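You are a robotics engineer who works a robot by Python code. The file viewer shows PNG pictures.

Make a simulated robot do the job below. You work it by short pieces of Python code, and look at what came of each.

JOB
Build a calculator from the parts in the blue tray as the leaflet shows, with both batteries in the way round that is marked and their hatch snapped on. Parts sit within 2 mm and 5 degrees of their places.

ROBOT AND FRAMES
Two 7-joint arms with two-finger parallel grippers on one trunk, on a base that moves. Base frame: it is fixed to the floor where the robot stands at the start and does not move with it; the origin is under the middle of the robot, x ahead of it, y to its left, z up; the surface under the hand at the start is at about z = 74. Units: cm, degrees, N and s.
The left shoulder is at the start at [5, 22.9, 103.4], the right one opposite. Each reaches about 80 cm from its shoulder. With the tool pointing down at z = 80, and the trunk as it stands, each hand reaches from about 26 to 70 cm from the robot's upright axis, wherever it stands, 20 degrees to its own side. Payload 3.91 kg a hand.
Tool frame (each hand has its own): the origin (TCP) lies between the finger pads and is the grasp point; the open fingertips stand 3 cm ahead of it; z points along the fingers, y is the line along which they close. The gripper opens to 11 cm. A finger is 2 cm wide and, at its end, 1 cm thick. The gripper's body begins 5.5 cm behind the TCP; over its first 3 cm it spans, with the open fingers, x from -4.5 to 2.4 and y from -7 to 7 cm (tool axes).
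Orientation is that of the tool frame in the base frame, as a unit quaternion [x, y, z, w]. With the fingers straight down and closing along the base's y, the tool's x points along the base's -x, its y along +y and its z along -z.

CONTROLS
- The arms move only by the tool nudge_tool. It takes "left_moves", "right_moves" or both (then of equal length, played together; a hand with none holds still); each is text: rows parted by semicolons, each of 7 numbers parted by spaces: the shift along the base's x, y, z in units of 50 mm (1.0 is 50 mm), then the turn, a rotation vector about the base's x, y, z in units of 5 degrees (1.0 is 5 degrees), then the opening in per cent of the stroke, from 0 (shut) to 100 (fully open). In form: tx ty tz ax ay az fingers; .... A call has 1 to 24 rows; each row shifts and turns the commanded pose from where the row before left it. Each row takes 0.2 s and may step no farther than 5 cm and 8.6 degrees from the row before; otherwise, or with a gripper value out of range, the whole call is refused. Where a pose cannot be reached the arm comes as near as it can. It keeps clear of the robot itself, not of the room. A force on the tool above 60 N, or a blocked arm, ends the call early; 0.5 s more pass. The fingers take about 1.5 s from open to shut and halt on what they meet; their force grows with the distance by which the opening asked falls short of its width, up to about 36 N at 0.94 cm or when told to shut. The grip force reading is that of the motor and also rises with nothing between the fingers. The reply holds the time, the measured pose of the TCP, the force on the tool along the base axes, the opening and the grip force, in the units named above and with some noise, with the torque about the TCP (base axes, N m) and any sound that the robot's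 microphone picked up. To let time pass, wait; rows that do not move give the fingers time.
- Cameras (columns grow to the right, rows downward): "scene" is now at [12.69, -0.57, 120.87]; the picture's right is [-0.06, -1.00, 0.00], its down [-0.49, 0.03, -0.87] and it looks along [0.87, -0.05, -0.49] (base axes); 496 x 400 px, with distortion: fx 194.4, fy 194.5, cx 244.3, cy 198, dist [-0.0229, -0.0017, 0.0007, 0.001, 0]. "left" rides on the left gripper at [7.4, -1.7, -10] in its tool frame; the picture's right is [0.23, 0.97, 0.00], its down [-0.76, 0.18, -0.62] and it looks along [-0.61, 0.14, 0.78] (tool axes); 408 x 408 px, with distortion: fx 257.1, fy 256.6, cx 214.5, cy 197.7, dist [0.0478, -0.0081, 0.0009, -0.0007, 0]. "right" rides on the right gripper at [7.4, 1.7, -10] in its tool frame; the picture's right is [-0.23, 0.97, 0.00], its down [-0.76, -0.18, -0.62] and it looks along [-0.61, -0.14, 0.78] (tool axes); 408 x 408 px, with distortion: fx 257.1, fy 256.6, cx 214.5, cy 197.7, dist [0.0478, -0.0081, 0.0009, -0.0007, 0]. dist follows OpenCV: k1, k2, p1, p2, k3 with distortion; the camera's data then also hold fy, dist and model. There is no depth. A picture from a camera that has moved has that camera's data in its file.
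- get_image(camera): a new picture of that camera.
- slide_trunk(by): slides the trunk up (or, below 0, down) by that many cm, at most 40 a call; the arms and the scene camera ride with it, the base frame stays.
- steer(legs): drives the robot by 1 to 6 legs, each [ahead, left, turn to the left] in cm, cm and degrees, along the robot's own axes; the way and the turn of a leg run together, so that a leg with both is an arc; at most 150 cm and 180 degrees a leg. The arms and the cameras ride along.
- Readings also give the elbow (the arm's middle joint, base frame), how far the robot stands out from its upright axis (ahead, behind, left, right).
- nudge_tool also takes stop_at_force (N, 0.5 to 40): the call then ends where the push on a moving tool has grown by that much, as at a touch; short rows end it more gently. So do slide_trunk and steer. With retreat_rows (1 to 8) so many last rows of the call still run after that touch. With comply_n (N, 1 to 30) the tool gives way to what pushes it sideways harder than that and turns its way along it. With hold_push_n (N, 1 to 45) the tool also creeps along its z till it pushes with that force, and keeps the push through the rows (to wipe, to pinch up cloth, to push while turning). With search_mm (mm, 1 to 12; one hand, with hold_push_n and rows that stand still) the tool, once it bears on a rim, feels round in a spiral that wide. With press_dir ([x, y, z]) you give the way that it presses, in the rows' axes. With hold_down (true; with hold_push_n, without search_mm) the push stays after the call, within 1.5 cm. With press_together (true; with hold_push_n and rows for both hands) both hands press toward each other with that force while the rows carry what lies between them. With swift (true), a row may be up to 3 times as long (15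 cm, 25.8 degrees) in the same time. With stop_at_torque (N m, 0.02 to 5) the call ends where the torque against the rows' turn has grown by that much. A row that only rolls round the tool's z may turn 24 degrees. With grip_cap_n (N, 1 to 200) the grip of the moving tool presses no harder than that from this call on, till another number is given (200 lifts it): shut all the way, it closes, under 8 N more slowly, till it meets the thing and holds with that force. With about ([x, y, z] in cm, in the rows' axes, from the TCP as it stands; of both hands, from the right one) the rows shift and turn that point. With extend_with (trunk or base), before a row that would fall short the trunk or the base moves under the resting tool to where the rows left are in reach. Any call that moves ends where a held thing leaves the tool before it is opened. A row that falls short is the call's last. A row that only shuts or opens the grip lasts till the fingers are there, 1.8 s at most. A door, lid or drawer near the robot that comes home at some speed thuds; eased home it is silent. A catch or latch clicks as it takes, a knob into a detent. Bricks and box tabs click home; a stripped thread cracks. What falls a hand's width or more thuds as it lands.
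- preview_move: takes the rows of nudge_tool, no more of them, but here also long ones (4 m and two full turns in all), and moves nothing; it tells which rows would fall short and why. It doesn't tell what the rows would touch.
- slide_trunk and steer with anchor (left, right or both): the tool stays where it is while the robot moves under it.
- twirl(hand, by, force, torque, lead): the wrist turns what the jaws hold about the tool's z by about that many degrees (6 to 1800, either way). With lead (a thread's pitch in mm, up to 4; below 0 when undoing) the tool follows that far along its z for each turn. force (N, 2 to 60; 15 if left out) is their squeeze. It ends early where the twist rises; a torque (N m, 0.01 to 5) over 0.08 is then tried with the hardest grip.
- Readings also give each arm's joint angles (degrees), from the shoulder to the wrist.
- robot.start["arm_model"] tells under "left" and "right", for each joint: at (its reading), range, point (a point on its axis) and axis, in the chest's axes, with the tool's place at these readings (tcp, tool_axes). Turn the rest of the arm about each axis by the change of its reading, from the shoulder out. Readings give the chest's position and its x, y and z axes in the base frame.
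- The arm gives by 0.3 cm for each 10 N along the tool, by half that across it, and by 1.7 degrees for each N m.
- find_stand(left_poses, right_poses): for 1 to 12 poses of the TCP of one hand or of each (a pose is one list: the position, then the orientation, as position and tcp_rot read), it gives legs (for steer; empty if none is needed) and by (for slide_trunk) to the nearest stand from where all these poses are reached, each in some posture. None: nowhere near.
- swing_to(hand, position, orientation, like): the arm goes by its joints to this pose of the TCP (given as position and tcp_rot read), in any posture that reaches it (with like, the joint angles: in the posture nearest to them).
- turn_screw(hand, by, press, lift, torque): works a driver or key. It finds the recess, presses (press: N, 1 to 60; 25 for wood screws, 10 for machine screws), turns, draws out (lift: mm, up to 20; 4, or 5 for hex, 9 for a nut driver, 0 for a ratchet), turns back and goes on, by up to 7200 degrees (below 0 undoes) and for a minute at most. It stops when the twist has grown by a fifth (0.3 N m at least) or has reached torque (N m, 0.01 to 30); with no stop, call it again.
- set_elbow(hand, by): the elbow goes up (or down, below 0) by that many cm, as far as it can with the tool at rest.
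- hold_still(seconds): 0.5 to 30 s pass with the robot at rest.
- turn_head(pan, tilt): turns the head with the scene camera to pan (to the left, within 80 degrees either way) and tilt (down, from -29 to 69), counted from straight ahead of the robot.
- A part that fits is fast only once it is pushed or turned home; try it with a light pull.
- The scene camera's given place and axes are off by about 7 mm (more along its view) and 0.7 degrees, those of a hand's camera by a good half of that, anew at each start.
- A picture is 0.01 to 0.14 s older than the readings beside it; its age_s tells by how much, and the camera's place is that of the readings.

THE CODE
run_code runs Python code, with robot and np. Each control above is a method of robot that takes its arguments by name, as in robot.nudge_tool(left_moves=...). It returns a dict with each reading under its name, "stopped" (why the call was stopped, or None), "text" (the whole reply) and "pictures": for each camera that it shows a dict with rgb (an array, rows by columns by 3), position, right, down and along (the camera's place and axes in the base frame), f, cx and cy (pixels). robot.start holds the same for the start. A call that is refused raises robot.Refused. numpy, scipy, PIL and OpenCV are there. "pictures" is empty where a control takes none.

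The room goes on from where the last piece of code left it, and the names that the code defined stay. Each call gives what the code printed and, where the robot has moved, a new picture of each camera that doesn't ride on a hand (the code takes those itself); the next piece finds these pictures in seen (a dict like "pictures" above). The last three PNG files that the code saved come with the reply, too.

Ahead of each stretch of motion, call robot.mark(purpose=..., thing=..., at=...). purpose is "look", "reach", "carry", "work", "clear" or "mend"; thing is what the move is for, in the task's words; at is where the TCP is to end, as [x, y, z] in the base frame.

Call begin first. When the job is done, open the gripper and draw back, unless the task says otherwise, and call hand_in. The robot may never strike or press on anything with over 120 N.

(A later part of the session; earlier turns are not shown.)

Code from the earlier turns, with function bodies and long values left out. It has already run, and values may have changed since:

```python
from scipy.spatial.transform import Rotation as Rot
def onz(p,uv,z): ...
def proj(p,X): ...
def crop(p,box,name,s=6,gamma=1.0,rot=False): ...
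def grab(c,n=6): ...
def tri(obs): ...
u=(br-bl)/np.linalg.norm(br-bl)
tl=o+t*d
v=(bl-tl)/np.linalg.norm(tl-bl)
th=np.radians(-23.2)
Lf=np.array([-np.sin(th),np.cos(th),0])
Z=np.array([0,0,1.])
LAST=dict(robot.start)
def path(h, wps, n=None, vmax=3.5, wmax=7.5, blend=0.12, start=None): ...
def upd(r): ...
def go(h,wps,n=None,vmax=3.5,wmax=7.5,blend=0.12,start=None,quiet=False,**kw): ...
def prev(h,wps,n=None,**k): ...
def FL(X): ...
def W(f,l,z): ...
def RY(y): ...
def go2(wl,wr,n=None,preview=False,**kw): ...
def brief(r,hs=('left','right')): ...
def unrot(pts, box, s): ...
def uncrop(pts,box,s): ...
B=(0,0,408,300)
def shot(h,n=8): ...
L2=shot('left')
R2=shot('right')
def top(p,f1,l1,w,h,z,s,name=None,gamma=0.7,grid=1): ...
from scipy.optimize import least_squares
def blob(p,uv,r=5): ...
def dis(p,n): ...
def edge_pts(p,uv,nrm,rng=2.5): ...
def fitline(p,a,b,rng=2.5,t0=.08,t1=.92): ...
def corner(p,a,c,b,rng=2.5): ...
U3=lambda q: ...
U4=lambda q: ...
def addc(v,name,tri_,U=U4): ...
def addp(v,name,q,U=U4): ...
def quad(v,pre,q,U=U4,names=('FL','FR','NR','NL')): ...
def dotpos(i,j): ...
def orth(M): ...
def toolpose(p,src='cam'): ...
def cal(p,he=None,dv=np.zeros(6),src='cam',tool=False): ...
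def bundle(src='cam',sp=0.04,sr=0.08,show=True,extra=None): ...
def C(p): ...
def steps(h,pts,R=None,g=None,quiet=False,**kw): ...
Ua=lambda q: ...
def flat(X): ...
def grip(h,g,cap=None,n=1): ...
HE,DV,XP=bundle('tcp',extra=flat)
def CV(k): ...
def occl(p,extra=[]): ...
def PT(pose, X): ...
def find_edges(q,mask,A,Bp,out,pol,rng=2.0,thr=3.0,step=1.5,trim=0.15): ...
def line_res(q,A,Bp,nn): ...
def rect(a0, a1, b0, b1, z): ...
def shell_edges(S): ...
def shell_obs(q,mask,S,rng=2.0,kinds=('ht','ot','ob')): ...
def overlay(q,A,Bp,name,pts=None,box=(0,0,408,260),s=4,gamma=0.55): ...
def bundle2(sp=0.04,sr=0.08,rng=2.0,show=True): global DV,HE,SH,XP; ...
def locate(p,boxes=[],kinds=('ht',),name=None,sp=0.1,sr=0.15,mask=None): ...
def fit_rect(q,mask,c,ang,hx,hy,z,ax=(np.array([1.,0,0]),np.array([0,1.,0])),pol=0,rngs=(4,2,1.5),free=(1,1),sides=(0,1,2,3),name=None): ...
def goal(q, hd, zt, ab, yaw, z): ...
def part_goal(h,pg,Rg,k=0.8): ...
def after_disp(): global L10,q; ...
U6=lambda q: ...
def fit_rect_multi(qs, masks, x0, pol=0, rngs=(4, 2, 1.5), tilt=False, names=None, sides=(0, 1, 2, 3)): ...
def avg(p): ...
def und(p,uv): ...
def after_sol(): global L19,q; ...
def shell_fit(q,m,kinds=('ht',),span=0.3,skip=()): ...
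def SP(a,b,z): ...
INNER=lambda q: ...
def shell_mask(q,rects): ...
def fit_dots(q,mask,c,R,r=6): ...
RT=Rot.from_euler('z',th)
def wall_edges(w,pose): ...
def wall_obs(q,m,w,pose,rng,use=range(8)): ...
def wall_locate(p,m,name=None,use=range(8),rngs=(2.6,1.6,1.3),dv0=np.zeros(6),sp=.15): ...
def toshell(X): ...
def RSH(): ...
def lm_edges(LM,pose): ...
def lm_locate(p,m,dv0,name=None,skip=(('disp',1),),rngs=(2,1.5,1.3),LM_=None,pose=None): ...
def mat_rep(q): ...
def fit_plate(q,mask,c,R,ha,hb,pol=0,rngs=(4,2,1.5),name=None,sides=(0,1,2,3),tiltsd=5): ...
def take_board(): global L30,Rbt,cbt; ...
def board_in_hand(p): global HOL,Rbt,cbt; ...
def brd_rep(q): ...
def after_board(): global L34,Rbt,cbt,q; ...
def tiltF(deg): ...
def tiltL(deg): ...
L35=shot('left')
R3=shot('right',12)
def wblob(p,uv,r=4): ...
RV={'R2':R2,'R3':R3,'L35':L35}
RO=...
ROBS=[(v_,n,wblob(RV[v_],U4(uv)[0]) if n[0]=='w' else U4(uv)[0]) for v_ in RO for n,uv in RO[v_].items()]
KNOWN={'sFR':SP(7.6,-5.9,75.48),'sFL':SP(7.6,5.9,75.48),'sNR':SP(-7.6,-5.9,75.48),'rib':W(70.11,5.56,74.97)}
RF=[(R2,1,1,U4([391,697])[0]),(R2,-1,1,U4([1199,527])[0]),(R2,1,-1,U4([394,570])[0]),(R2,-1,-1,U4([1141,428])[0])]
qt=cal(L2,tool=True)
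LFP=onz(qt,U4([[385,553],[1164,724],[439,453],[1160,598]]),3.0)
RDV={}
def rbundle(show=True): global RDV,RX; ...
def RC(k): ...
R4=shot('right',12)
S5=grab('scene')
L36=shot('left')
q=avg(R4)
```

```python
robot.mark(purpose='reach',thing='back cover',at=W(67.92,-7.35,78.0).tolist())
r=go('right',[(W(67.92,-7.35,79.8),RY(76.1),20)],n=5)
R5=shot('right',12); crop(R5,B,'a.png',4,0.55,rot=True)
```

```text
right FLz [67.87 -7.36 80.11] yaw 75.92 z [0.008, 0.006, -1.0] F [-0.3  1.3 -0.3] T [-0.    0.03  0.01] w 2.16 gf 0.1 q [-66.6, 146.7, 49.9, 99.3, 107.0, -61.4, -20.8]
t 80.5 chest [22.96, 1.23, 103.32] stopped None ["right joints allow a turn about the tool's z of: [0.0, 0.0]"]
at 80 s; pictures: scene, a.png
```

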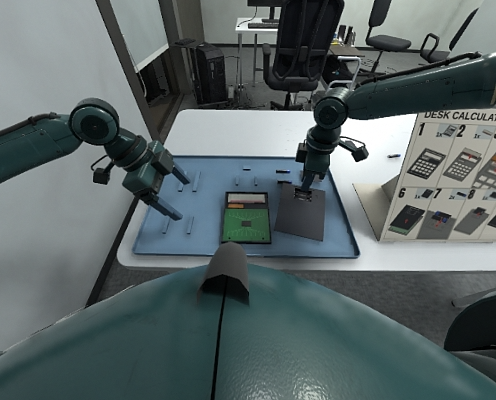

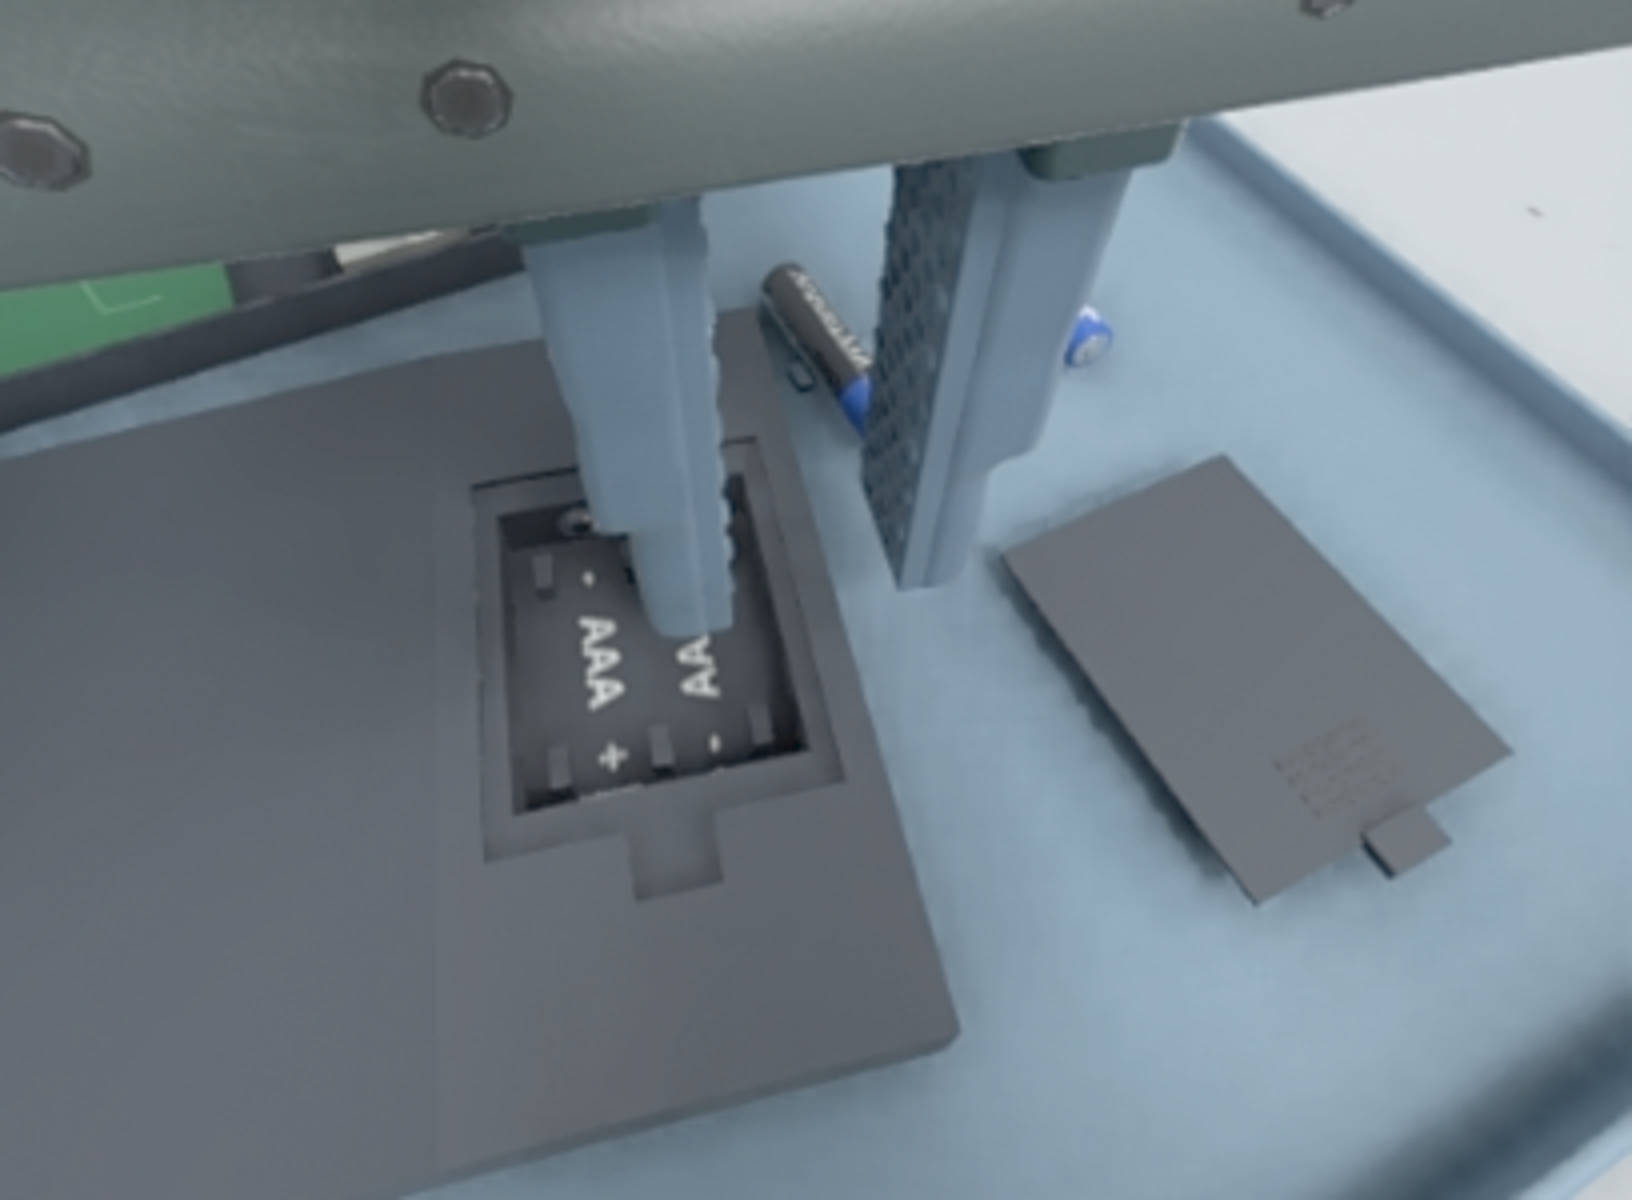

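```python
r=prev('right',[(W(67.92,-7.35,77.8),)])
r=prev('right',[(W(67.92,-7.35,77.8),),(W(67.92,-7.35,81.5),),(W(66.5,8.8,81.5),RY(89.5)),(W(66.5,8.8,79),)]); print({k:v for k,v in r.items() if k not in('text','pictures')})
AMOD=robot.start['arm_model']
def fk(h,qd):
    m=AMOD[h]; pts=np.array(m['point']+[m['tcp']],float); ax=np.array(m['axis'],float); Rt=np.array(m['tool_axes'],float).T
    for i in range(7):
        Q=Rot.from_rotvec(ax[i]/np.linalg.norm(ax[i])*np.radians(qd[i]-m['at'][i])); pts[i+1:]=Q.apply(pts[i+1:]-pts[i])+pts[i]; Rt=Q.as_matrix()@Rt
        if i<6: ax[i+1:]=Q.apply(ax[i+1:])
    Cx=np.array(LAST['chest axes']); return pts@Cx+LAST['chest position'],Cx.T@Rt
pts,Rt=fk('right',LAST['right_joint angles']); print(FL(pts))
RV.update(R4=R4,R5=R5,L36=L36)
new={'R4':dict(hNL=[1110,404],hFL=[1303,323],hFR=[1563,555],hNR=[1346,668],hTF=[1507,621],r2FRo=[1104,743],r2nN=[830,650],r2nF=[898,636],r2FR=[993,565],w2PN=[783,560],w2MN=[747,425],w2MF=[868,551]),
'R5':dict(hNL=[1003,554],hFL=[1223,455],hFR=[1514,750],hNR=[1258,905],hTF=[1450,842],r2FRo=[960,1030],r2nN=[637,899],r2nF=[722,880],r2FR=[844,779],w2PN=[612,755],w2MN=[588,578],w2MF=[715,742],r2FLo=[755,307])}
ROBS=[o for o in ROBS if o[1]!='rib']; KNOWN.pop('rib')
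ROBS+=[(v_,n,wblob(RV[v_],U4(uv)[0]) if n[0]=='w' else U4(uv)[0]) for v_ in new for n,uv in new[v_].items()]
RV.pop('L36'); ROBS.append(('L35','r2FLo',unrot([520,166],(120,170,310,255),8)[0]))
RF+=[(R5,1,1,U4([732,629])[0]),(R5,-1,1,U4([899,589])[0])]
rbundle()
```

```text
right hand would fall short: row 1, 2 (row 1: joint 1, 2 at its end (1 is at the shoulder); short by 1.3 cm and 0.0 degrees; another posture of the arm reaches the last pose; with extend_with the robot looks for a place from which the rows are in reach)
right hand would fall short: row 1, 4, 5, 6, 7, 8, 9, 10 (row 1: joint 1, 2 at its end (1 is at the shoulder); short by 1.1 cm and 0.0 degrees; another posture of the arm reaches the last pose; with extend_with the robot looks for a place from which the rows are in reach)
{'stopped': None, 'right hand would fall short': 'row 1, 4, 5, 6, 7, 8, 9, 10 (row 1: joint 1, 2 at its end (1 is at the shoulder); short by 1.1 cm and 0.0 degrees; another posture of the arm reaches the last pose; with extend_with the robot looks for a place from which the rows are in reach)'}
[[ 25.73  -6.25 103.32]
 [ 25.77 -12.69 103.32]
 [ 32.94 -17.75 106.41]
 [ 50.95 -28.26 112.77]
 [ 57.51 -22.18 108.75]
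 [ 67.78  -7.43  99.11]
 [ 67.81  -7.41  93.61]
 [ 67.88  -7.33  80.11]]
cost 22.8 98 [-0.25  0.26  0.37 -0.35  0.17 -0.32] [0.06 0.06 0.05 0.22 0.25 0.15]
R2 [-0.07 -0.03  0.07] [ 0.01 -0.01  0.08]
R3 [-0.15 -0.01 -0.02] [-0.02  0.04 -0.01]
L35 [ 0.03  0.07 -0.03] [ 0.03 -0.03  0.02]
R4 [0.   0.18 0.15] [ 0.01 -0.03  0.17]
R5 [ 0.03 -0.02 -0.03] [-0.01  0.01 -0.11]
bFL [66.1  -3.88 75.99]
bFR [ 63.34 -15.26  76.  ]
rNL [60.36 -5.46 76.  ]
rFL [64.86 -6.61 76.01]
rFR [ 63.47 -12.23  76.  ]
rNR [ 58.97 -11.13  76.01]
nN [ 60.5  -12.38  76.01]
nF [ 61.53 -12.65  76.  ]
yNL [60.55 -6.11 75.83]
yFL [64.4  -7.09 75.83]
yFR [ 63.26 -11.62  75.82]
yNR [ 59.44 -10.66  75.82]
wPF [62.95 -7.64 74.72]
wPN [ 60.87 -10.09  74.72]
wMN [61.54 -7.17 74.72]
wMF [ 62.3  -10.56  74.71]
hNL [71.4  -7.91 75.09]
hFL [75.93 -7.99 75.1 ]
hNR [ 71.27 -13.66  75.12]
hTF [ 74.07 -14.17  75.13]
bNL [51.46 -0.34 74.91]
hFR [ 75.88 -13.71  75.1 ]
sFR [66.81  2.87 75.47]
sFL [66.98 14.67 75.48]
sNR [51.74  2.94 75.56]
r2FRo [ 66.9  -13.15  76.  ]
r2nN [ 64.16 -10.25  76.01]
r2nF [ 65.17 -10.52  76.01]
r2FR [ 67.11 -10.14  76.  ]
w2PN [64.55 -7.97 74.73]
w2MN [65.27 -5.06 74.71]
w2MF [65.96 -8.47 74.71]
r2FLo [69.9  -1.9  76.03]
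at 80 s; pictures: scene
```

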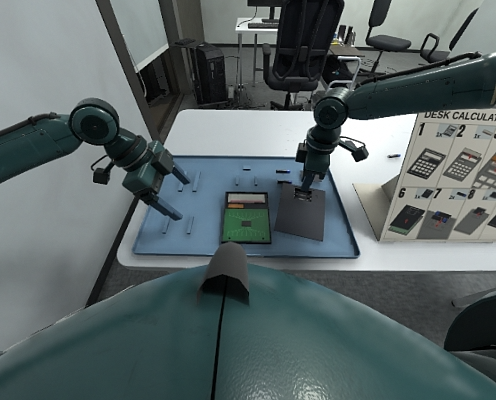

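```python
def ik(h,pos,R,like,w=0.003):
    lo,hi=np.array(AMOD[h]['range']).T
    def res(qd):
        pts,Rt=fk(h,qd); return np.r_[pts[-1]-pos,np.degrees(Rot.from_matrix(Rt@R.as_matrix().T).as_rotvec())*.3,(qd-like)*w]
    return least_squares(res,np.clip(like,lo+.5,hi-.5),bounds=(lo,hi)).x
nl=np.cross(u,v)
def clearance(h,qd):
    pts,Rt=fk(h,qd); T=np.array([[0,2.2,3],[0,-2.2,3],[-4.5,7,-5.5],[-4.5,-7,-5.5],[2.4,7,-5.5],[2.4,-7,-5.5],[10,4,-8],[10,-1,-8]])@Rt.T+pts[-1]
    Pn=np.r_[T,np.linspace(pts[3],pts[5],6)]; rad=np.r_[np.zeros(8),np.full(6,6.)]
    a=np.clip((Pn-tl)@u,0,42);b=np.clip((Pn-tl)@v,0,30); return (np.linalg.norm(Pn-(tl+a[:,None]*u+b[:,None]*v),axis=1)-rad).min(),T[:,2].min(),FL(pts[-1])[0],FL(pts[3])[0]
qA=np.array(LAST['right_joint angles'])
pM_=W(47.5,-24,89); RM_=RY(65); qM=ik('right',pM_,RM_,np.array([5,90,-10,130,95,-88,0.])); pB_=W(67.95,-7.4,81.5); qB=ik('right',pB_,RY(76.1),np.array([88,38,-90,88,88,-92,-30.]))
print(qM,qB)
for a,b in((qA,qM),(qM,qB)):
    for t in np.linspace(0,1,9): print(round(t,2),*[np.round(x,1) for x in clearance('right',a+(b-a)*t)])
```

```text
[ 24.89 106.95 -20.3  139.38 104.23 -81.98 -22.79] [ 85.89  41.82 -89.62  99.17  86.6  -88.17 -18.32]
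0.0 3.9 77.1 [67.9 -7.3 80.1] [ 50.9 -28.3 112.8]
0.12 1.6 80.6 [ 67.1 -13.8  83.7] [ 47.4 -30.7 116.5]
0.25 2.5 83.6 [ 65.1 -19.3  86.8] [ 43.3 -33.  119. ]
0.38 0.9 85.9 [ 62.1 -23.6  89.1] [ 38.8 -35.2 120.3]
0.5 0.5 87.2 [ 58.7 -26.4  90.4] [ 34.5 -37.1 120.4]
0.62 1.1 87.5 [ 55.3 -27.6  90.7] [ 30.6 -38.9 119.3]
0.75 3.6 87.2 [ 52.2 -27.5  90.4] [ 27.5 -40.4 117.3]
0.88 5.6 86.6 [ 49.6 -26.2  89.7] [ 25.3 -41.6 114.7]
1.0 7.2 86.0 [ 47.5 -24.   89. ] [ 24.2 -42.6 111.7]
0.0 7.2 86.0 [ 47.5 -24.   89. ] [ 24.2 -42.6 111.7]
0.12 4.5 84.5 [ 50.  -23.7  87.6] [ 25.4 -43.5 107.5]
0.25 1.4 82.9 [ 52.6 -22.6  86. ] [ 27.8 -43.7 103.7]
0.38 0.2 81.2 [ 55.4 -20.7  84.4] [ 31.  -43.2 100.7]
0.5 2.2 79.8 [ 58.1 -18.2  83. ] [ 34.8 -42.   98.6]
0.62 -0.5 78.8 [ 60.7 -15.2  82. ] [ 39.  -40.3  97.7]
0.75 0.2 78.2 [ 63.1 -12.3  81.3] [ 43.1 -37.9  97.9]
0.88 1.0 78.0 [65.5 -9.6 81.1] [ 47.  -35.   99.3]
1.0 1.8 78.5 [68.  -7.4 81.5] [ 50.3 -31.7 101.6]
at 80 s; pictures: none, as the robot has not moved
```

```python
def tilt_y(R,deg): return R*Rot.from_euler('y',-deg,degrees=True)
Rr=tilt_y(RY(55),28); print(FL(Rr.apply([0,0,1])))
wr=[(W(66,-7.5,83),),(W(47,-3,86),Rr,60)]
_=prev('right',wr)
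qE=ik('right',W(47,-3,86),Rr,qA,0.01); print(qE,FL(fk('right',qE)[0]))
for t in np.linspace(0,1,5): print(*[np.round(x,1) for x in clearance('right',qA+(qE-qA)*t)])
```

```text
[[ 0.27  0.38 -0.88]]
right hand would fall short: row 8, 9, 10 (row 8: joint 4 at its end (1 is at the shoulder); short by 1.9 cm and 3.0 degrees; the last pose is in reach with the trunk moved by 15.0 cm; with extend_with the robot looks for a place from which the rows are in reach)
[-55.29 123.21  53.57 144.    94.09 -49.04  24.53] [[ 25.73  -6.25 103.32]
 [ 25.77 -12.69 103.32]
 [ 30.01 -20.45 106.22]
 [ 41.69 -37.64 112.79]
 [ 45.13 -28.9  109.97]
 [ 48.25  -9.79 103.56]
 [ 48.73  -7.72  98.49]
 [ 49.9   -2.64  86.04]]
3.9 77.1 [67.9 -7.3 80.1] [ 50.9 -28.3 112.8]
5.5 78.3 [64.  -6.5 81.3] [ 48.9 -30.9 113.2]
7.5 79.7 [59.7 -5.3 82.7] [ 46.6 -33.4 113.4]
11.5 81.3 [55.  -4.  84.3] [ 44.2 -35.6 113.3]
13.6 83.0 [49.9 -2.6 86. ] [ 41.7 -37.6 112.8]
at 80 s; pictures: scene
```

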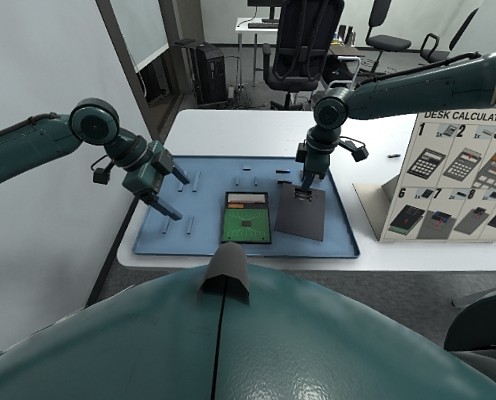

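```python
Rr=tilt_y(RY(62),25); wr=[(W(66,-7.5,83),),(W(50,-6,86),Rr,100)]
r=prev('right',wr)
if 'every row' in r['text']:
    robot.mark(purpose='mend',thing='back cover',at=W(50,-6,86).tolist())
    r=go('right',wr)
    robot.mark(purpose='reach',thing='back cover',at=W(67.98,-7.42,78).tolist())
    r=upd(robot.steer(legs=[[0.5,-11,0]])); brief(r); print(r['robot x, y, heading'])
    wl=[(W(67.98,-7.42,80.3),RY(-104.6),20)]
    _=prev('left',wl+[(W(67.98,-7.42,77.8),),(W(73.6,-10.8,78),RY(-91))])
    R6=shot('right'); L37=shot('left'); crop(R6,B,'a.png',3,0.6,rot=True); crop(L37,B,'b.png',4,0.6,rot=True)
```

```text
right hand would fall short: row 8, 9 (row 8: joint 4 at its end (1 is at the shoulder); short by 0.8 cm and 1.0 degrees; the last pose is in reach with the trunk moved by -10.0 cm; with extend_with the robot looks for a place from which the rows are in reach)
at 80 s; pictures: scene
```

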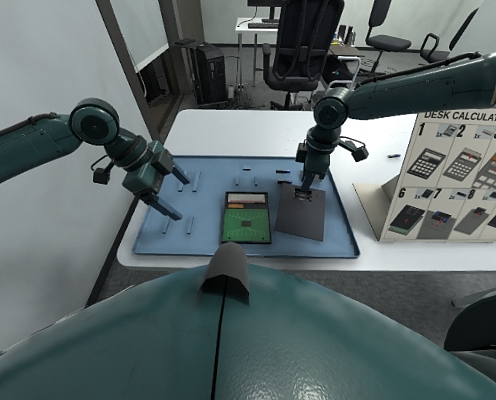

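```python
Rr=tilt_y(RY(65),23); wr=[(W(66,-7.5,83),),(W(52,-6,86),Rr,100)]
r=prev('right',wr)
if 'every row' in r['text']:
    robot.mark(purpose='mend',thing='back cover',at=W(52,-6,86).tolist())
    r=go('right',wr)
    ch=list(LAST['chest position']); LAST['chest position']=np.array(ch)-Lf*11.5; cl=clearance('right',np.array(LAST['right_joint angles'])); LAST['chest position']=ch; print(cl)
    if cl[0]>3:
        robot.mark(purpose='reach',thing='back cover',at=W(67.98,-7.42,78).tolist())
        r=upd(robot.steer(legs=[[0,-11,0]])); brief(r); print(r['robot x, y, heading'])
        wl=[(W(67.98,-7.42,80.3),RY(-104.6),20)]
        _=prev('left',wl+[(W(67.98,-7.42,77.8),),(W(73.6,-10.8,78),RY(-91))])
        R6=shot('right'); L37=shot('left'); crop(R6,B,'a.png',3,0.6,rot=True); crop(L37,B,'b.png',4,0.6,rot=True)
```

```text
every row is in reach
right FLz [52.02 -5.92 85.89] yaw 65.21 z [0.159, 0.352, -0.923] F [-0.2 -0.2  0. ] T [ 0.02 -0.03  0.  ] w 10.98 gf 0.1 q [-47.8, 118.4, 44.2, 143.0, 92.0, -48.5, 9.9]
t 82.6 chest [22.97, 1.23, 103.31] stopped None ["right joints allow a turn about the tool's z of: [160.0, -180.0]"]
(np.float64(4.340691613472945), np.float64(83.06610855735502), array([ 51.99, -17.44,  85.84]), array([ 38.76, -50.71, 112.98]))
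left FLz [60.09 14.07 83.54] yaw -89.53 z [0.002, -0.421, -0.907] F [-0.4  0.4 -1.1] T [-0.   -0.02 -0.01] w 9.54 gf 0.0 q [71.3, 56.1, -72.8, 118.6, 94.2, -74.7, -30.6]
right FLz [ 52.17 -16.95  85.79] yaw 65.32 z [0.159, 0.352, -0.923] F [0.  1.  0.3] T [ 0.   -0.01  0.  ] w 10.98 gf 0.1 q [-47.9, 118.5, 44.2, 143.0, 92.1, -48.4, 9.8]
t 84.3 chest [18.61, -9.06, 103.23] stopped None []
[18.49, -9.28, -22.5]
every row is in reach
at 84 s; pictures: scene, a.png, b.png
```

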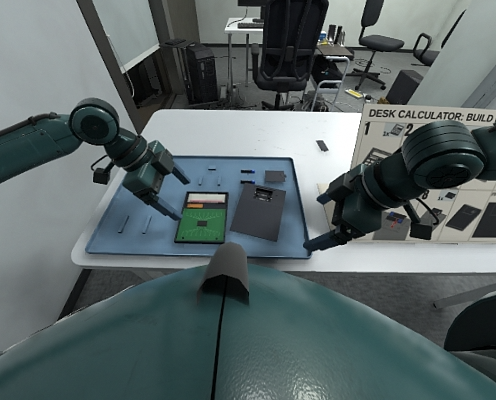

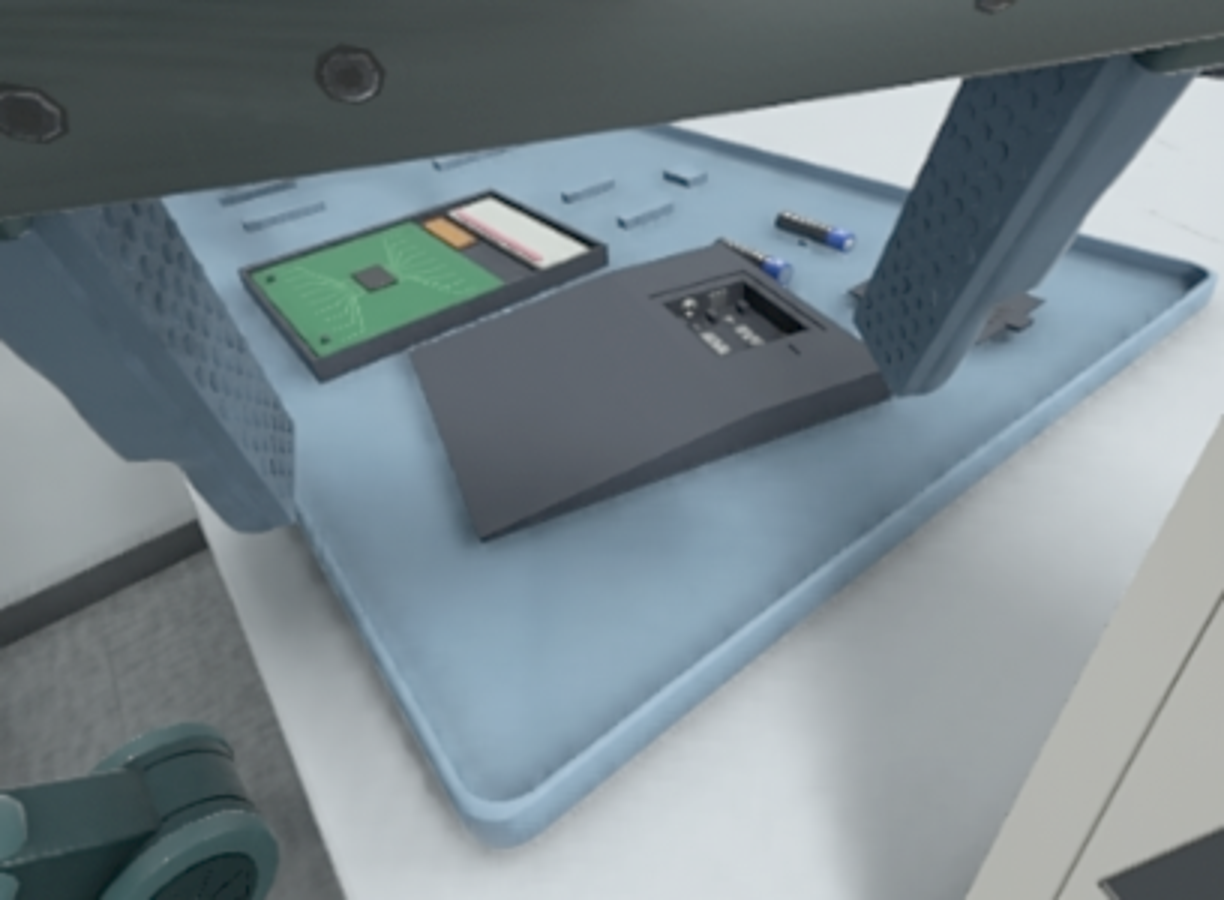

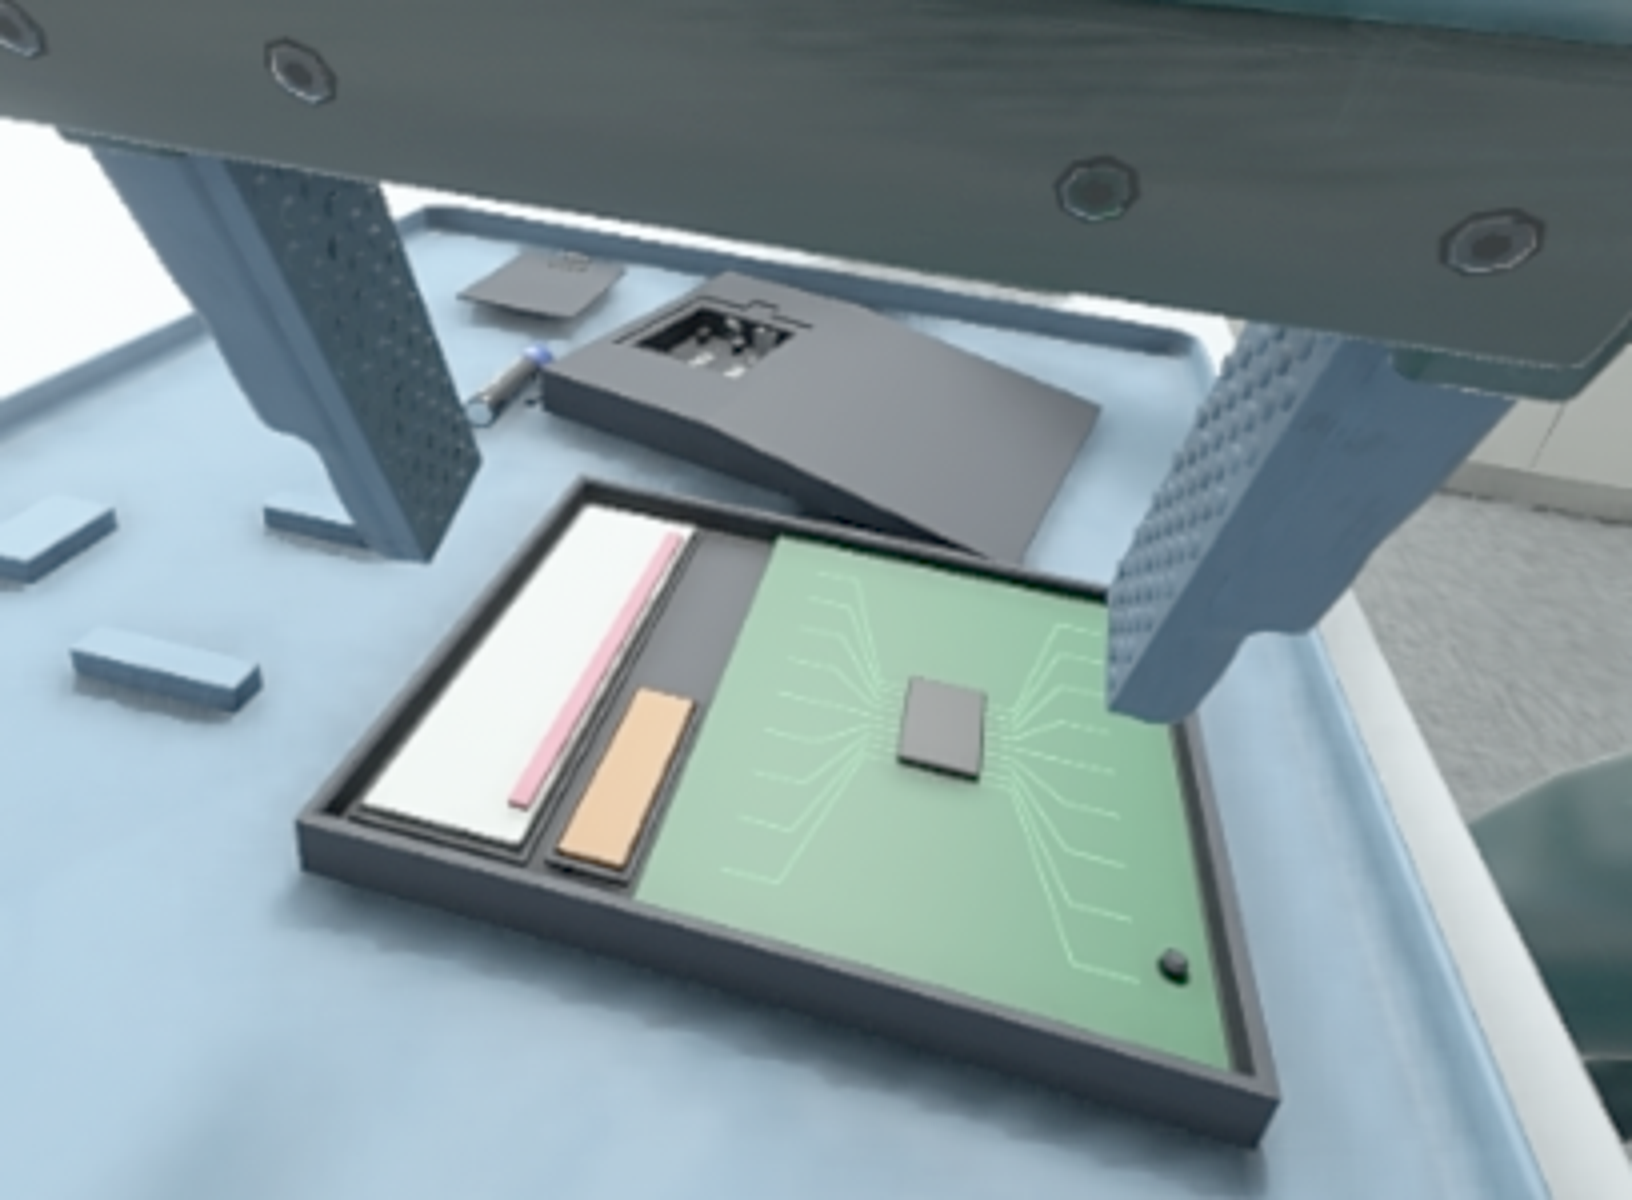

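```python
r=go('left',[(W(67,-4,83.5),RY(-102),25),(W(67.98,-7.42,80.3),RY(-104.8),20)],n=12)
L38=shot('left',12); crop(L38,B,'a.png',4,0.55,rot=True)
```

```text
left FLz [67.76 -7.42 80.35] yaw -104.75 z [-0.005, 0.004, -1.0] F [-0.4 -0.1 -0.4] T [ 0.03 -0.01 -0.01] w 5.36 gf 0.0 q [82.5, -0.2, -86.7, 71.8, 82.0, -91.0, -33.6]
t 87.1 chest [18.59, -9.11, 103.21] stopped None ["left joints allow a turn about the tool's z of: [130.0, -220.0]"]
at 87 s; pictures: scene, a.png
```

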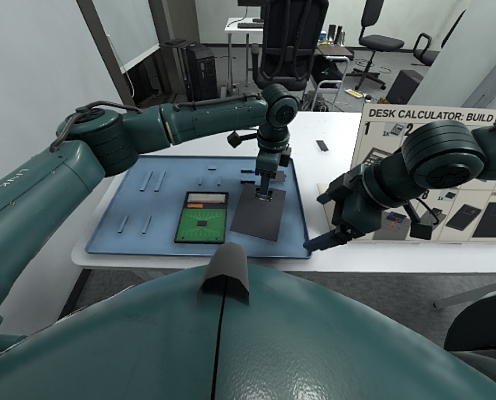

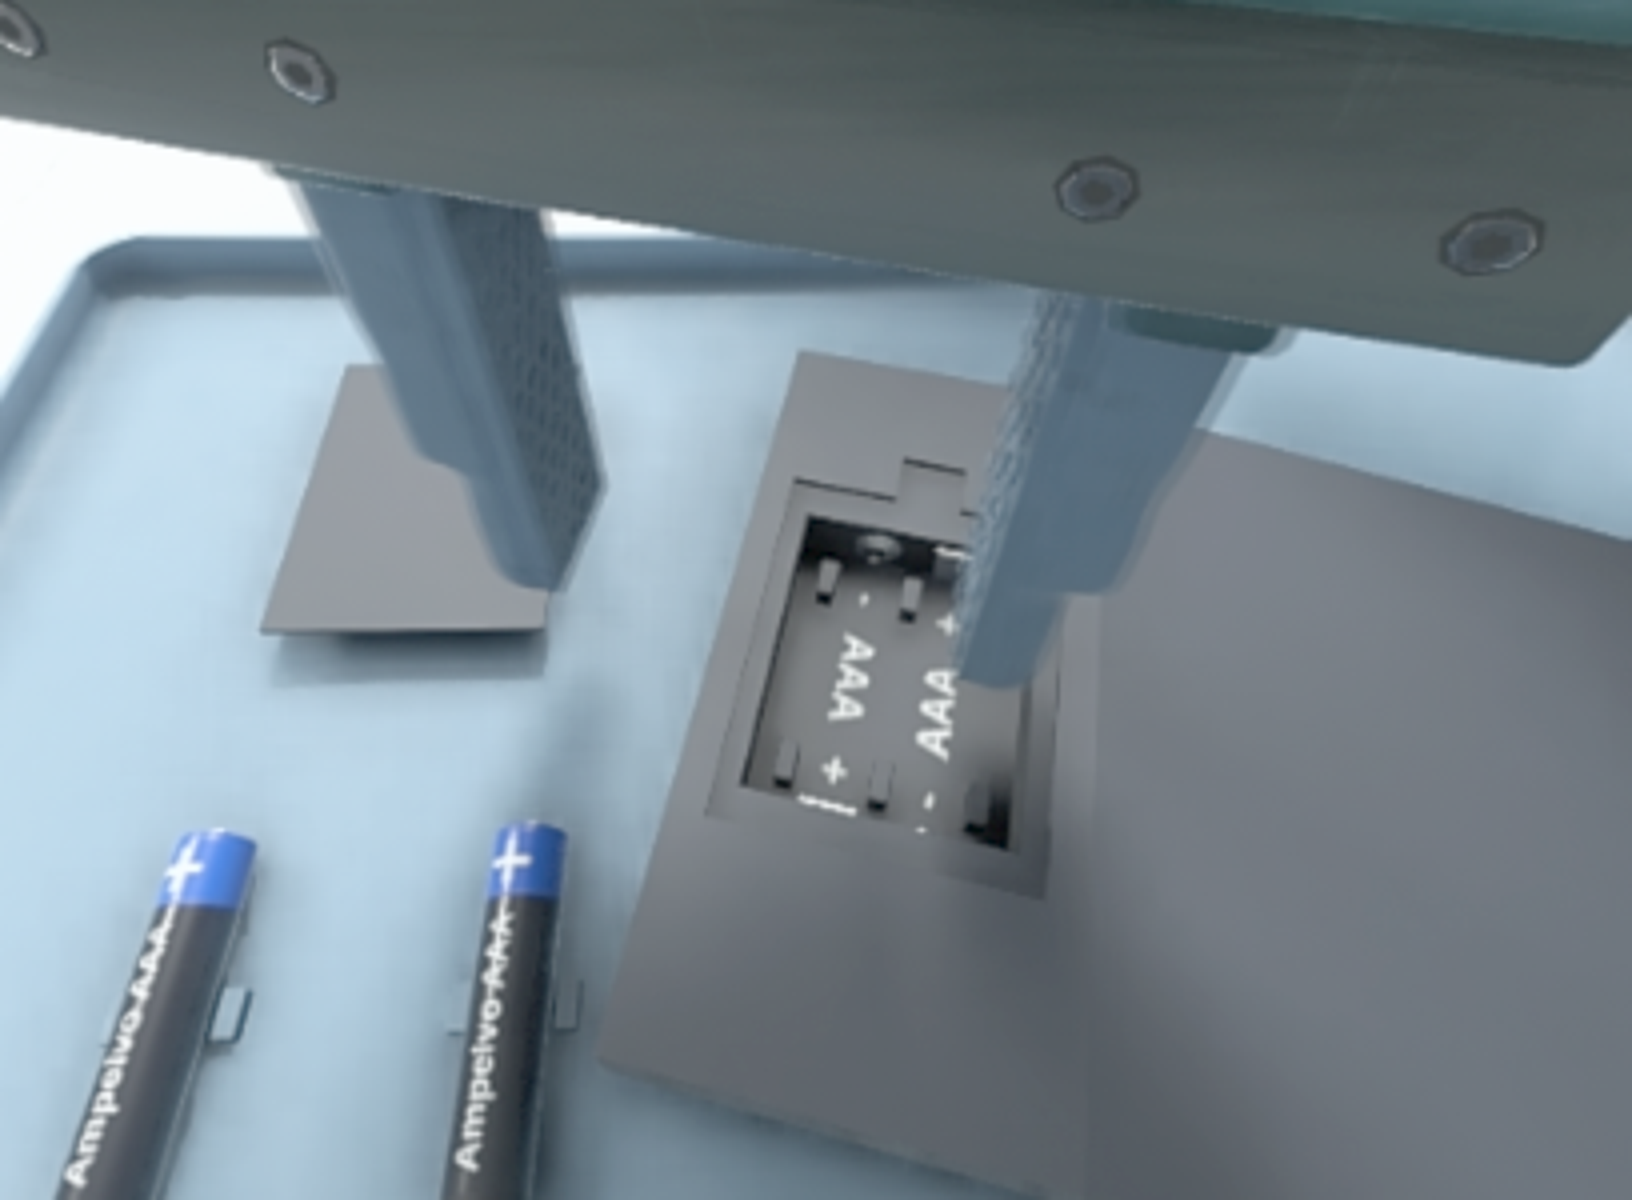

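```python
LAST['left_grip_width']=2.2
L39=shot('left',12); L38['w']=5.0
BK=dict(ha=7.56,hb=5.85,ak=1.95,zs=1.25,H=1.45,ya0=2.72,ya1=6.70,yb=2.34,zr=0.17,ma=4.71,mda=0.72,mb=1.44,zf=1.28)
def back_edges(K):
    ha,hb,ak,zs,H=[K[k] for k in('ha','hb','ak','zs','H')]; E=[]
    E.append(([ha,-hb,0],[ha,hb,0],[1,0,0],'t')); E.append(([-ha,-hb,-zs],[-ha,hb,-zs],[-1,0,0],'t'))
    for s in(1,-1): E+=[([ak,s*hb,0],[ha,s*hb,0],[0,s,0],'t'),([-ha,s*hb,-zs],[ak,s*hb,0],[0,s,0],'t')]
    E+=[e+('b',) for e in rect(-ha,ha,-hb,hb,-H)]+[e+('y',) for e in rect(K['ya0'],K['ya1'],-K['yb'],K['yb'],-K['zr'])]
    M=np.array([[K['ma']+sa*K['mda'],sb*K['mb'],-K['zf']] for sa in(1,-1) for sb in(1,-1)])
    return np.array([e[0] for e in E],float),np.array([e[1] for e in E],float),np.array([e[2] for e in E],float),[e[3] for e in E],M
def back_obs(q,m,c,R,rng,skip=(),marks=True):
    A,Bp,N,K,M=back_edges(BK); A=R.apply(A)+c;Bp=R.apply(Bp)+c;N=R.apply(N); I=[];UV=[]
    for i,k in enumerate(K):
        face=(q['position']-A[i])@N[i]
        if i in skip or (k=='t' and face>0) or (k=='b' and face<0): continue
        e=find_edges(q,m,A[i],Bp[i],N[i],1 if k=='y' else 0,rng,thr=5); I+=[i]*len(e);UV+=list(e)
    J=[];MV=[]
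    if marks:
        cl=R.inv().apply(q['position']-c)
        for j,uv in enumerate(proj(q,R.apply(M)+c)):
            hit=M[j]+(cl-M[j])*(BK['zf']-BK['zr'])/(cl[2]+BK['zf'])
            if (uv>6).all() and (uv<401).all() and m[int(uv[1]),int(uv[0])]==0 and abs(hit[1])<BK['yb']-.35 and BK['ya0']+.3<hit[0]<BK['ya1']-.3:
                o=wblob(q,uv,4)
                if np.linalg.norm(o-uv)<rng+1: J.append(j);MV.append(o)
    return np.array(I,int),np.array(UV),np.array(J,int),np.array(MV).reshape(-1,2)
def back_res(q,c,R,ob,K=None):
    A,Bp,N,_,M=back_edges(K or BK); I,uv,J,MV,nn=ob; wt=0.3*np.sqrt(np.bincount(I)[I]/4+2)
    return np.r_[np.arcsinh(line_res(q,R.apply(A)[I]+c,R.apply(Bp)[I]+c,nn)*2)/2/wt,((proj(q,R.apply(M)+c)[J]-MV)/0.3).ravel()]
def fit_back(q,m,c,R,rngs=(5,3,1.6),name=None,tiltsd=3,zsd=1,skip=(),marks=True):
    x=np.zeros(6); P_=lambda x:(c+x[:3],R*Rot.from_rotvec(np.radians(x[3:])))
    for rng in rngs:
        ob=back_obs(q,m,*P_(x),rng,skip,marks); ob=ob+(und(q,ob[1]),)
        s=least_squares(lambda x:np.r_[back_res(q,*P_(x),ob),x/np.array([1,1,zsd,tiltsd,tiltsd,5])],x); x=s.x
    c2,R2_=P_(x); A,Bp,N,_,M=back_edges(BK); e=line_res(q,R2_.apply(A)[ob[0]]+c2,R2_.apply(Bp)[ob[0]]+c2,ob[4])
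    print('back',[(int(i),int((ob[0]==i).sum()),round(float(np.median(e[ob[0]==i])),2)) for i in np.unique(ob[0])],'marks',ob[2],'rms %.2f'%np.sqrt(np.mean(e**2)))
    if name: overlay(q,R2_.apply(A)+c2,R2_.apply(Bp)+c2,name,np.r_[ob[1],ob[3]])
    return c2,R2_
def RZ(a): return Rot.from_euler('z',np.degrees(th)+a,degrees=True)
def far2c(f,l,a,z=76.0): return W(f,l,z)-RZ(a).apply([7.56,0,0])
views=[(RC('R2'),far2c(64.72,-9.57,-13.9),-13.9,()),(RC('R3'),far2c(64.72,-9.57,-13.9),-13.9,()),(RC('R4'),far2c(68.4,-7.53,-14.9),-14.9,()),(RC('R5'),far2c(68.4,-7.53,-14.9),-14.9,()),(avg(R6),far2c(68.4,-7.53,-14.9),-14.9,(3,)),(avg(L37),far2c(68.4,-7.53,-14.9),-14.9,(8,)),(avg(L39),far2c(68.4,-7.53,-14.9),-14.9,())]
FB=[]
for q,c,a,sk in views:
    c2,R2_=fit_back(q,occl(q),c,RZ(a),tiltsd=.2,zsd=.07,skip=sk); FB.append([q,c2,R2_,sk])
ks=list(BK)
for it in range(2):
    obs=[back_obs(q,occl(q),c,R_,1.8,sk) for q,c,R_,sk in FB]; obs=[o+(und(f_[0],o[1]),) for o,f_ in zip(obs,FB)]
    def res(x):
        K=dict(zip(ks,x[:len(ks)])); D=x[len(ks):].reshape(-1,6); o=[]
        for (q,c,R_,sk),ob,d in zip(FB,obs,D):
            Rn=R_*Rot.from_rotvec(np.radians(d[3:])); o+=[back_res(q,c+d[:3],Rn,ob,K),[(c[2]+d[2]-76.0)/.07],np.degrees(Rn.apply(Z)[:2])/.2]
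        return np.concatenate(o)
    s=least_squares(res,np.r_[[BK[k] for k in ks],np.zeros(6*len(FB))]); BK=dict(zip(ks,s.x[:len(ks)]))
    for f_,d in zip(FB,s.x[len(ks):].reshape(-1,6)): f_[1]=f_[1]+d[:3]; f_[2]=f_[2]*Rot.from_rotvec(np.radians(d[3:]))
print({k:round(float(x),3) for k,x in BK.items()})
for q,c,R_,sk in FB: print(FL(c+R_.apply([7.12,0,0]))[0],np.degrees((RT.inv()*R_).as_rotvec()))
q=avg(L39); cK,RK=fit_back(q,occl(q),FB[-1][1],FB[-1][2],rngs=(1.6,),name='a.png',tiltsd=.3); print(FL(q['t']))
_=fit_back(FB[4][0],occl(R6),FB[4][1],FB[4][2],rngs=(1.6,),name='b.png',tiltsd=.3)
```

```text
back [(0, 109, 0.19), (1, 62, 0.1), (2, 52, 0.12), (3, 78, -0.19), (9, 141, 0.09), (10, 43, -0.4), (11, 37, 0.11), (12, 36, -0.09), (13, 35, 0.01)] marks [0 1 2 3] rms 0.24
back [(2, 52, 0.12), (3, 13, -0.09), (6, 109, 0.17), (9, 13, 0.19), (10, 43, -0.3), (11, 43, 0.21), (12, 37, -0.08), (13, 36, 0.01)] marks [0 1 2 3] rms 0.29
back [(0, 34, 0.2), (1, 87, 0.1), (2, 26, 0.22), (3, 61, -0.28), (9, 137, 0.1), (12, 20, 0.06), (13, 17, 0.1)] marks [0 2] rms 0.21
back [(0, 91, 0.29), (2, 8, -0.0), (3, 69, -0.1), (9, 57, -0.1), (10, 41, -0.5), (11, 43, 0.0), (12, 6, -0.2), (13, 37, -0.1)] marks [1 3] rms 0.31
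back [(0, 64, 0.36), (2, 2, -0.45), (7, 64, -0.05), (9, 73, -0.15), (10, 37, -0.18), (11, 37, -0.17), (12, 18, 0.26), (13, 2, 1.08)] marks [] rms 0.64
back [(0, 99, 0.2), (4, 33, 0.18), (5, 77, 0.1), (7, 109, -0.06), (10, 39, -0.23), (11, 29, 0.16), (12, 2, -0.67), (13, 21, -0.09)] marks [] rms 0.45
back [(0, 101, 0.51), (4, 9, 0.19), (5, 85, 0.19), (8, 24, 0.18), (10, 43, -0.19), (11, 43, 0.3), (12, 25, 0.2), (13, 4, -0.05)] marks [0 2 3] rms 0.49
{'ha': 7.595, 'hb': 5.907, 'ak': 1.836, 'zs': 1.207, 'H': 1.247, 'ya0': 2.71, 'ya1': 6.678, 'yb': 2.355, 'zr': 0.152, 'ma': 4.694, 'mda': 0.747, 'mb': 1.498, 'zf': 1.276}
[64.26 -9.45 76.01] [ -0.09   0.1  -13.8 ]
[64.27 -9.44 75.97] [ -0.04   0.08 -13.85]
[67.94 -7.4  76.02] [ -0.04   0.06 -14.86]
[67.97 -7.38 75.96] [ -0.04  -0.04 -14.88]
[67.75 -8.07 75.95] [ -0.08   0.16 -16.89]
[67.96 -7.42 76.08] [ -0.03  -0.08 -14.66]
[67.91 -7.44 75.97] [  0.02   0.19 -14.68]
back [(0, 103, 0.1), (4, 10, -0.0), (5, 85, 0.04), (8, 25, 0.06), (10, 43, 0.11), (11, 43, 0.1), (12, 26, -0.13), (13, 4, -0.12)] marks [0 2] rms 0.24
[[67.74 -7.53 80.5 ]]
back [(0, 63, 0.2), (2, 1, 0.11), (3, 45, -0.32), (7, 87, 0.03), (9, 75, -0.09), (10, 38, -0.06), (11, 37, -0.09), (12, 16, 0.93), (13, 1, 1.69)] marks [] rms 0.61
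at 89 s; pictures: a.png, b.png
```

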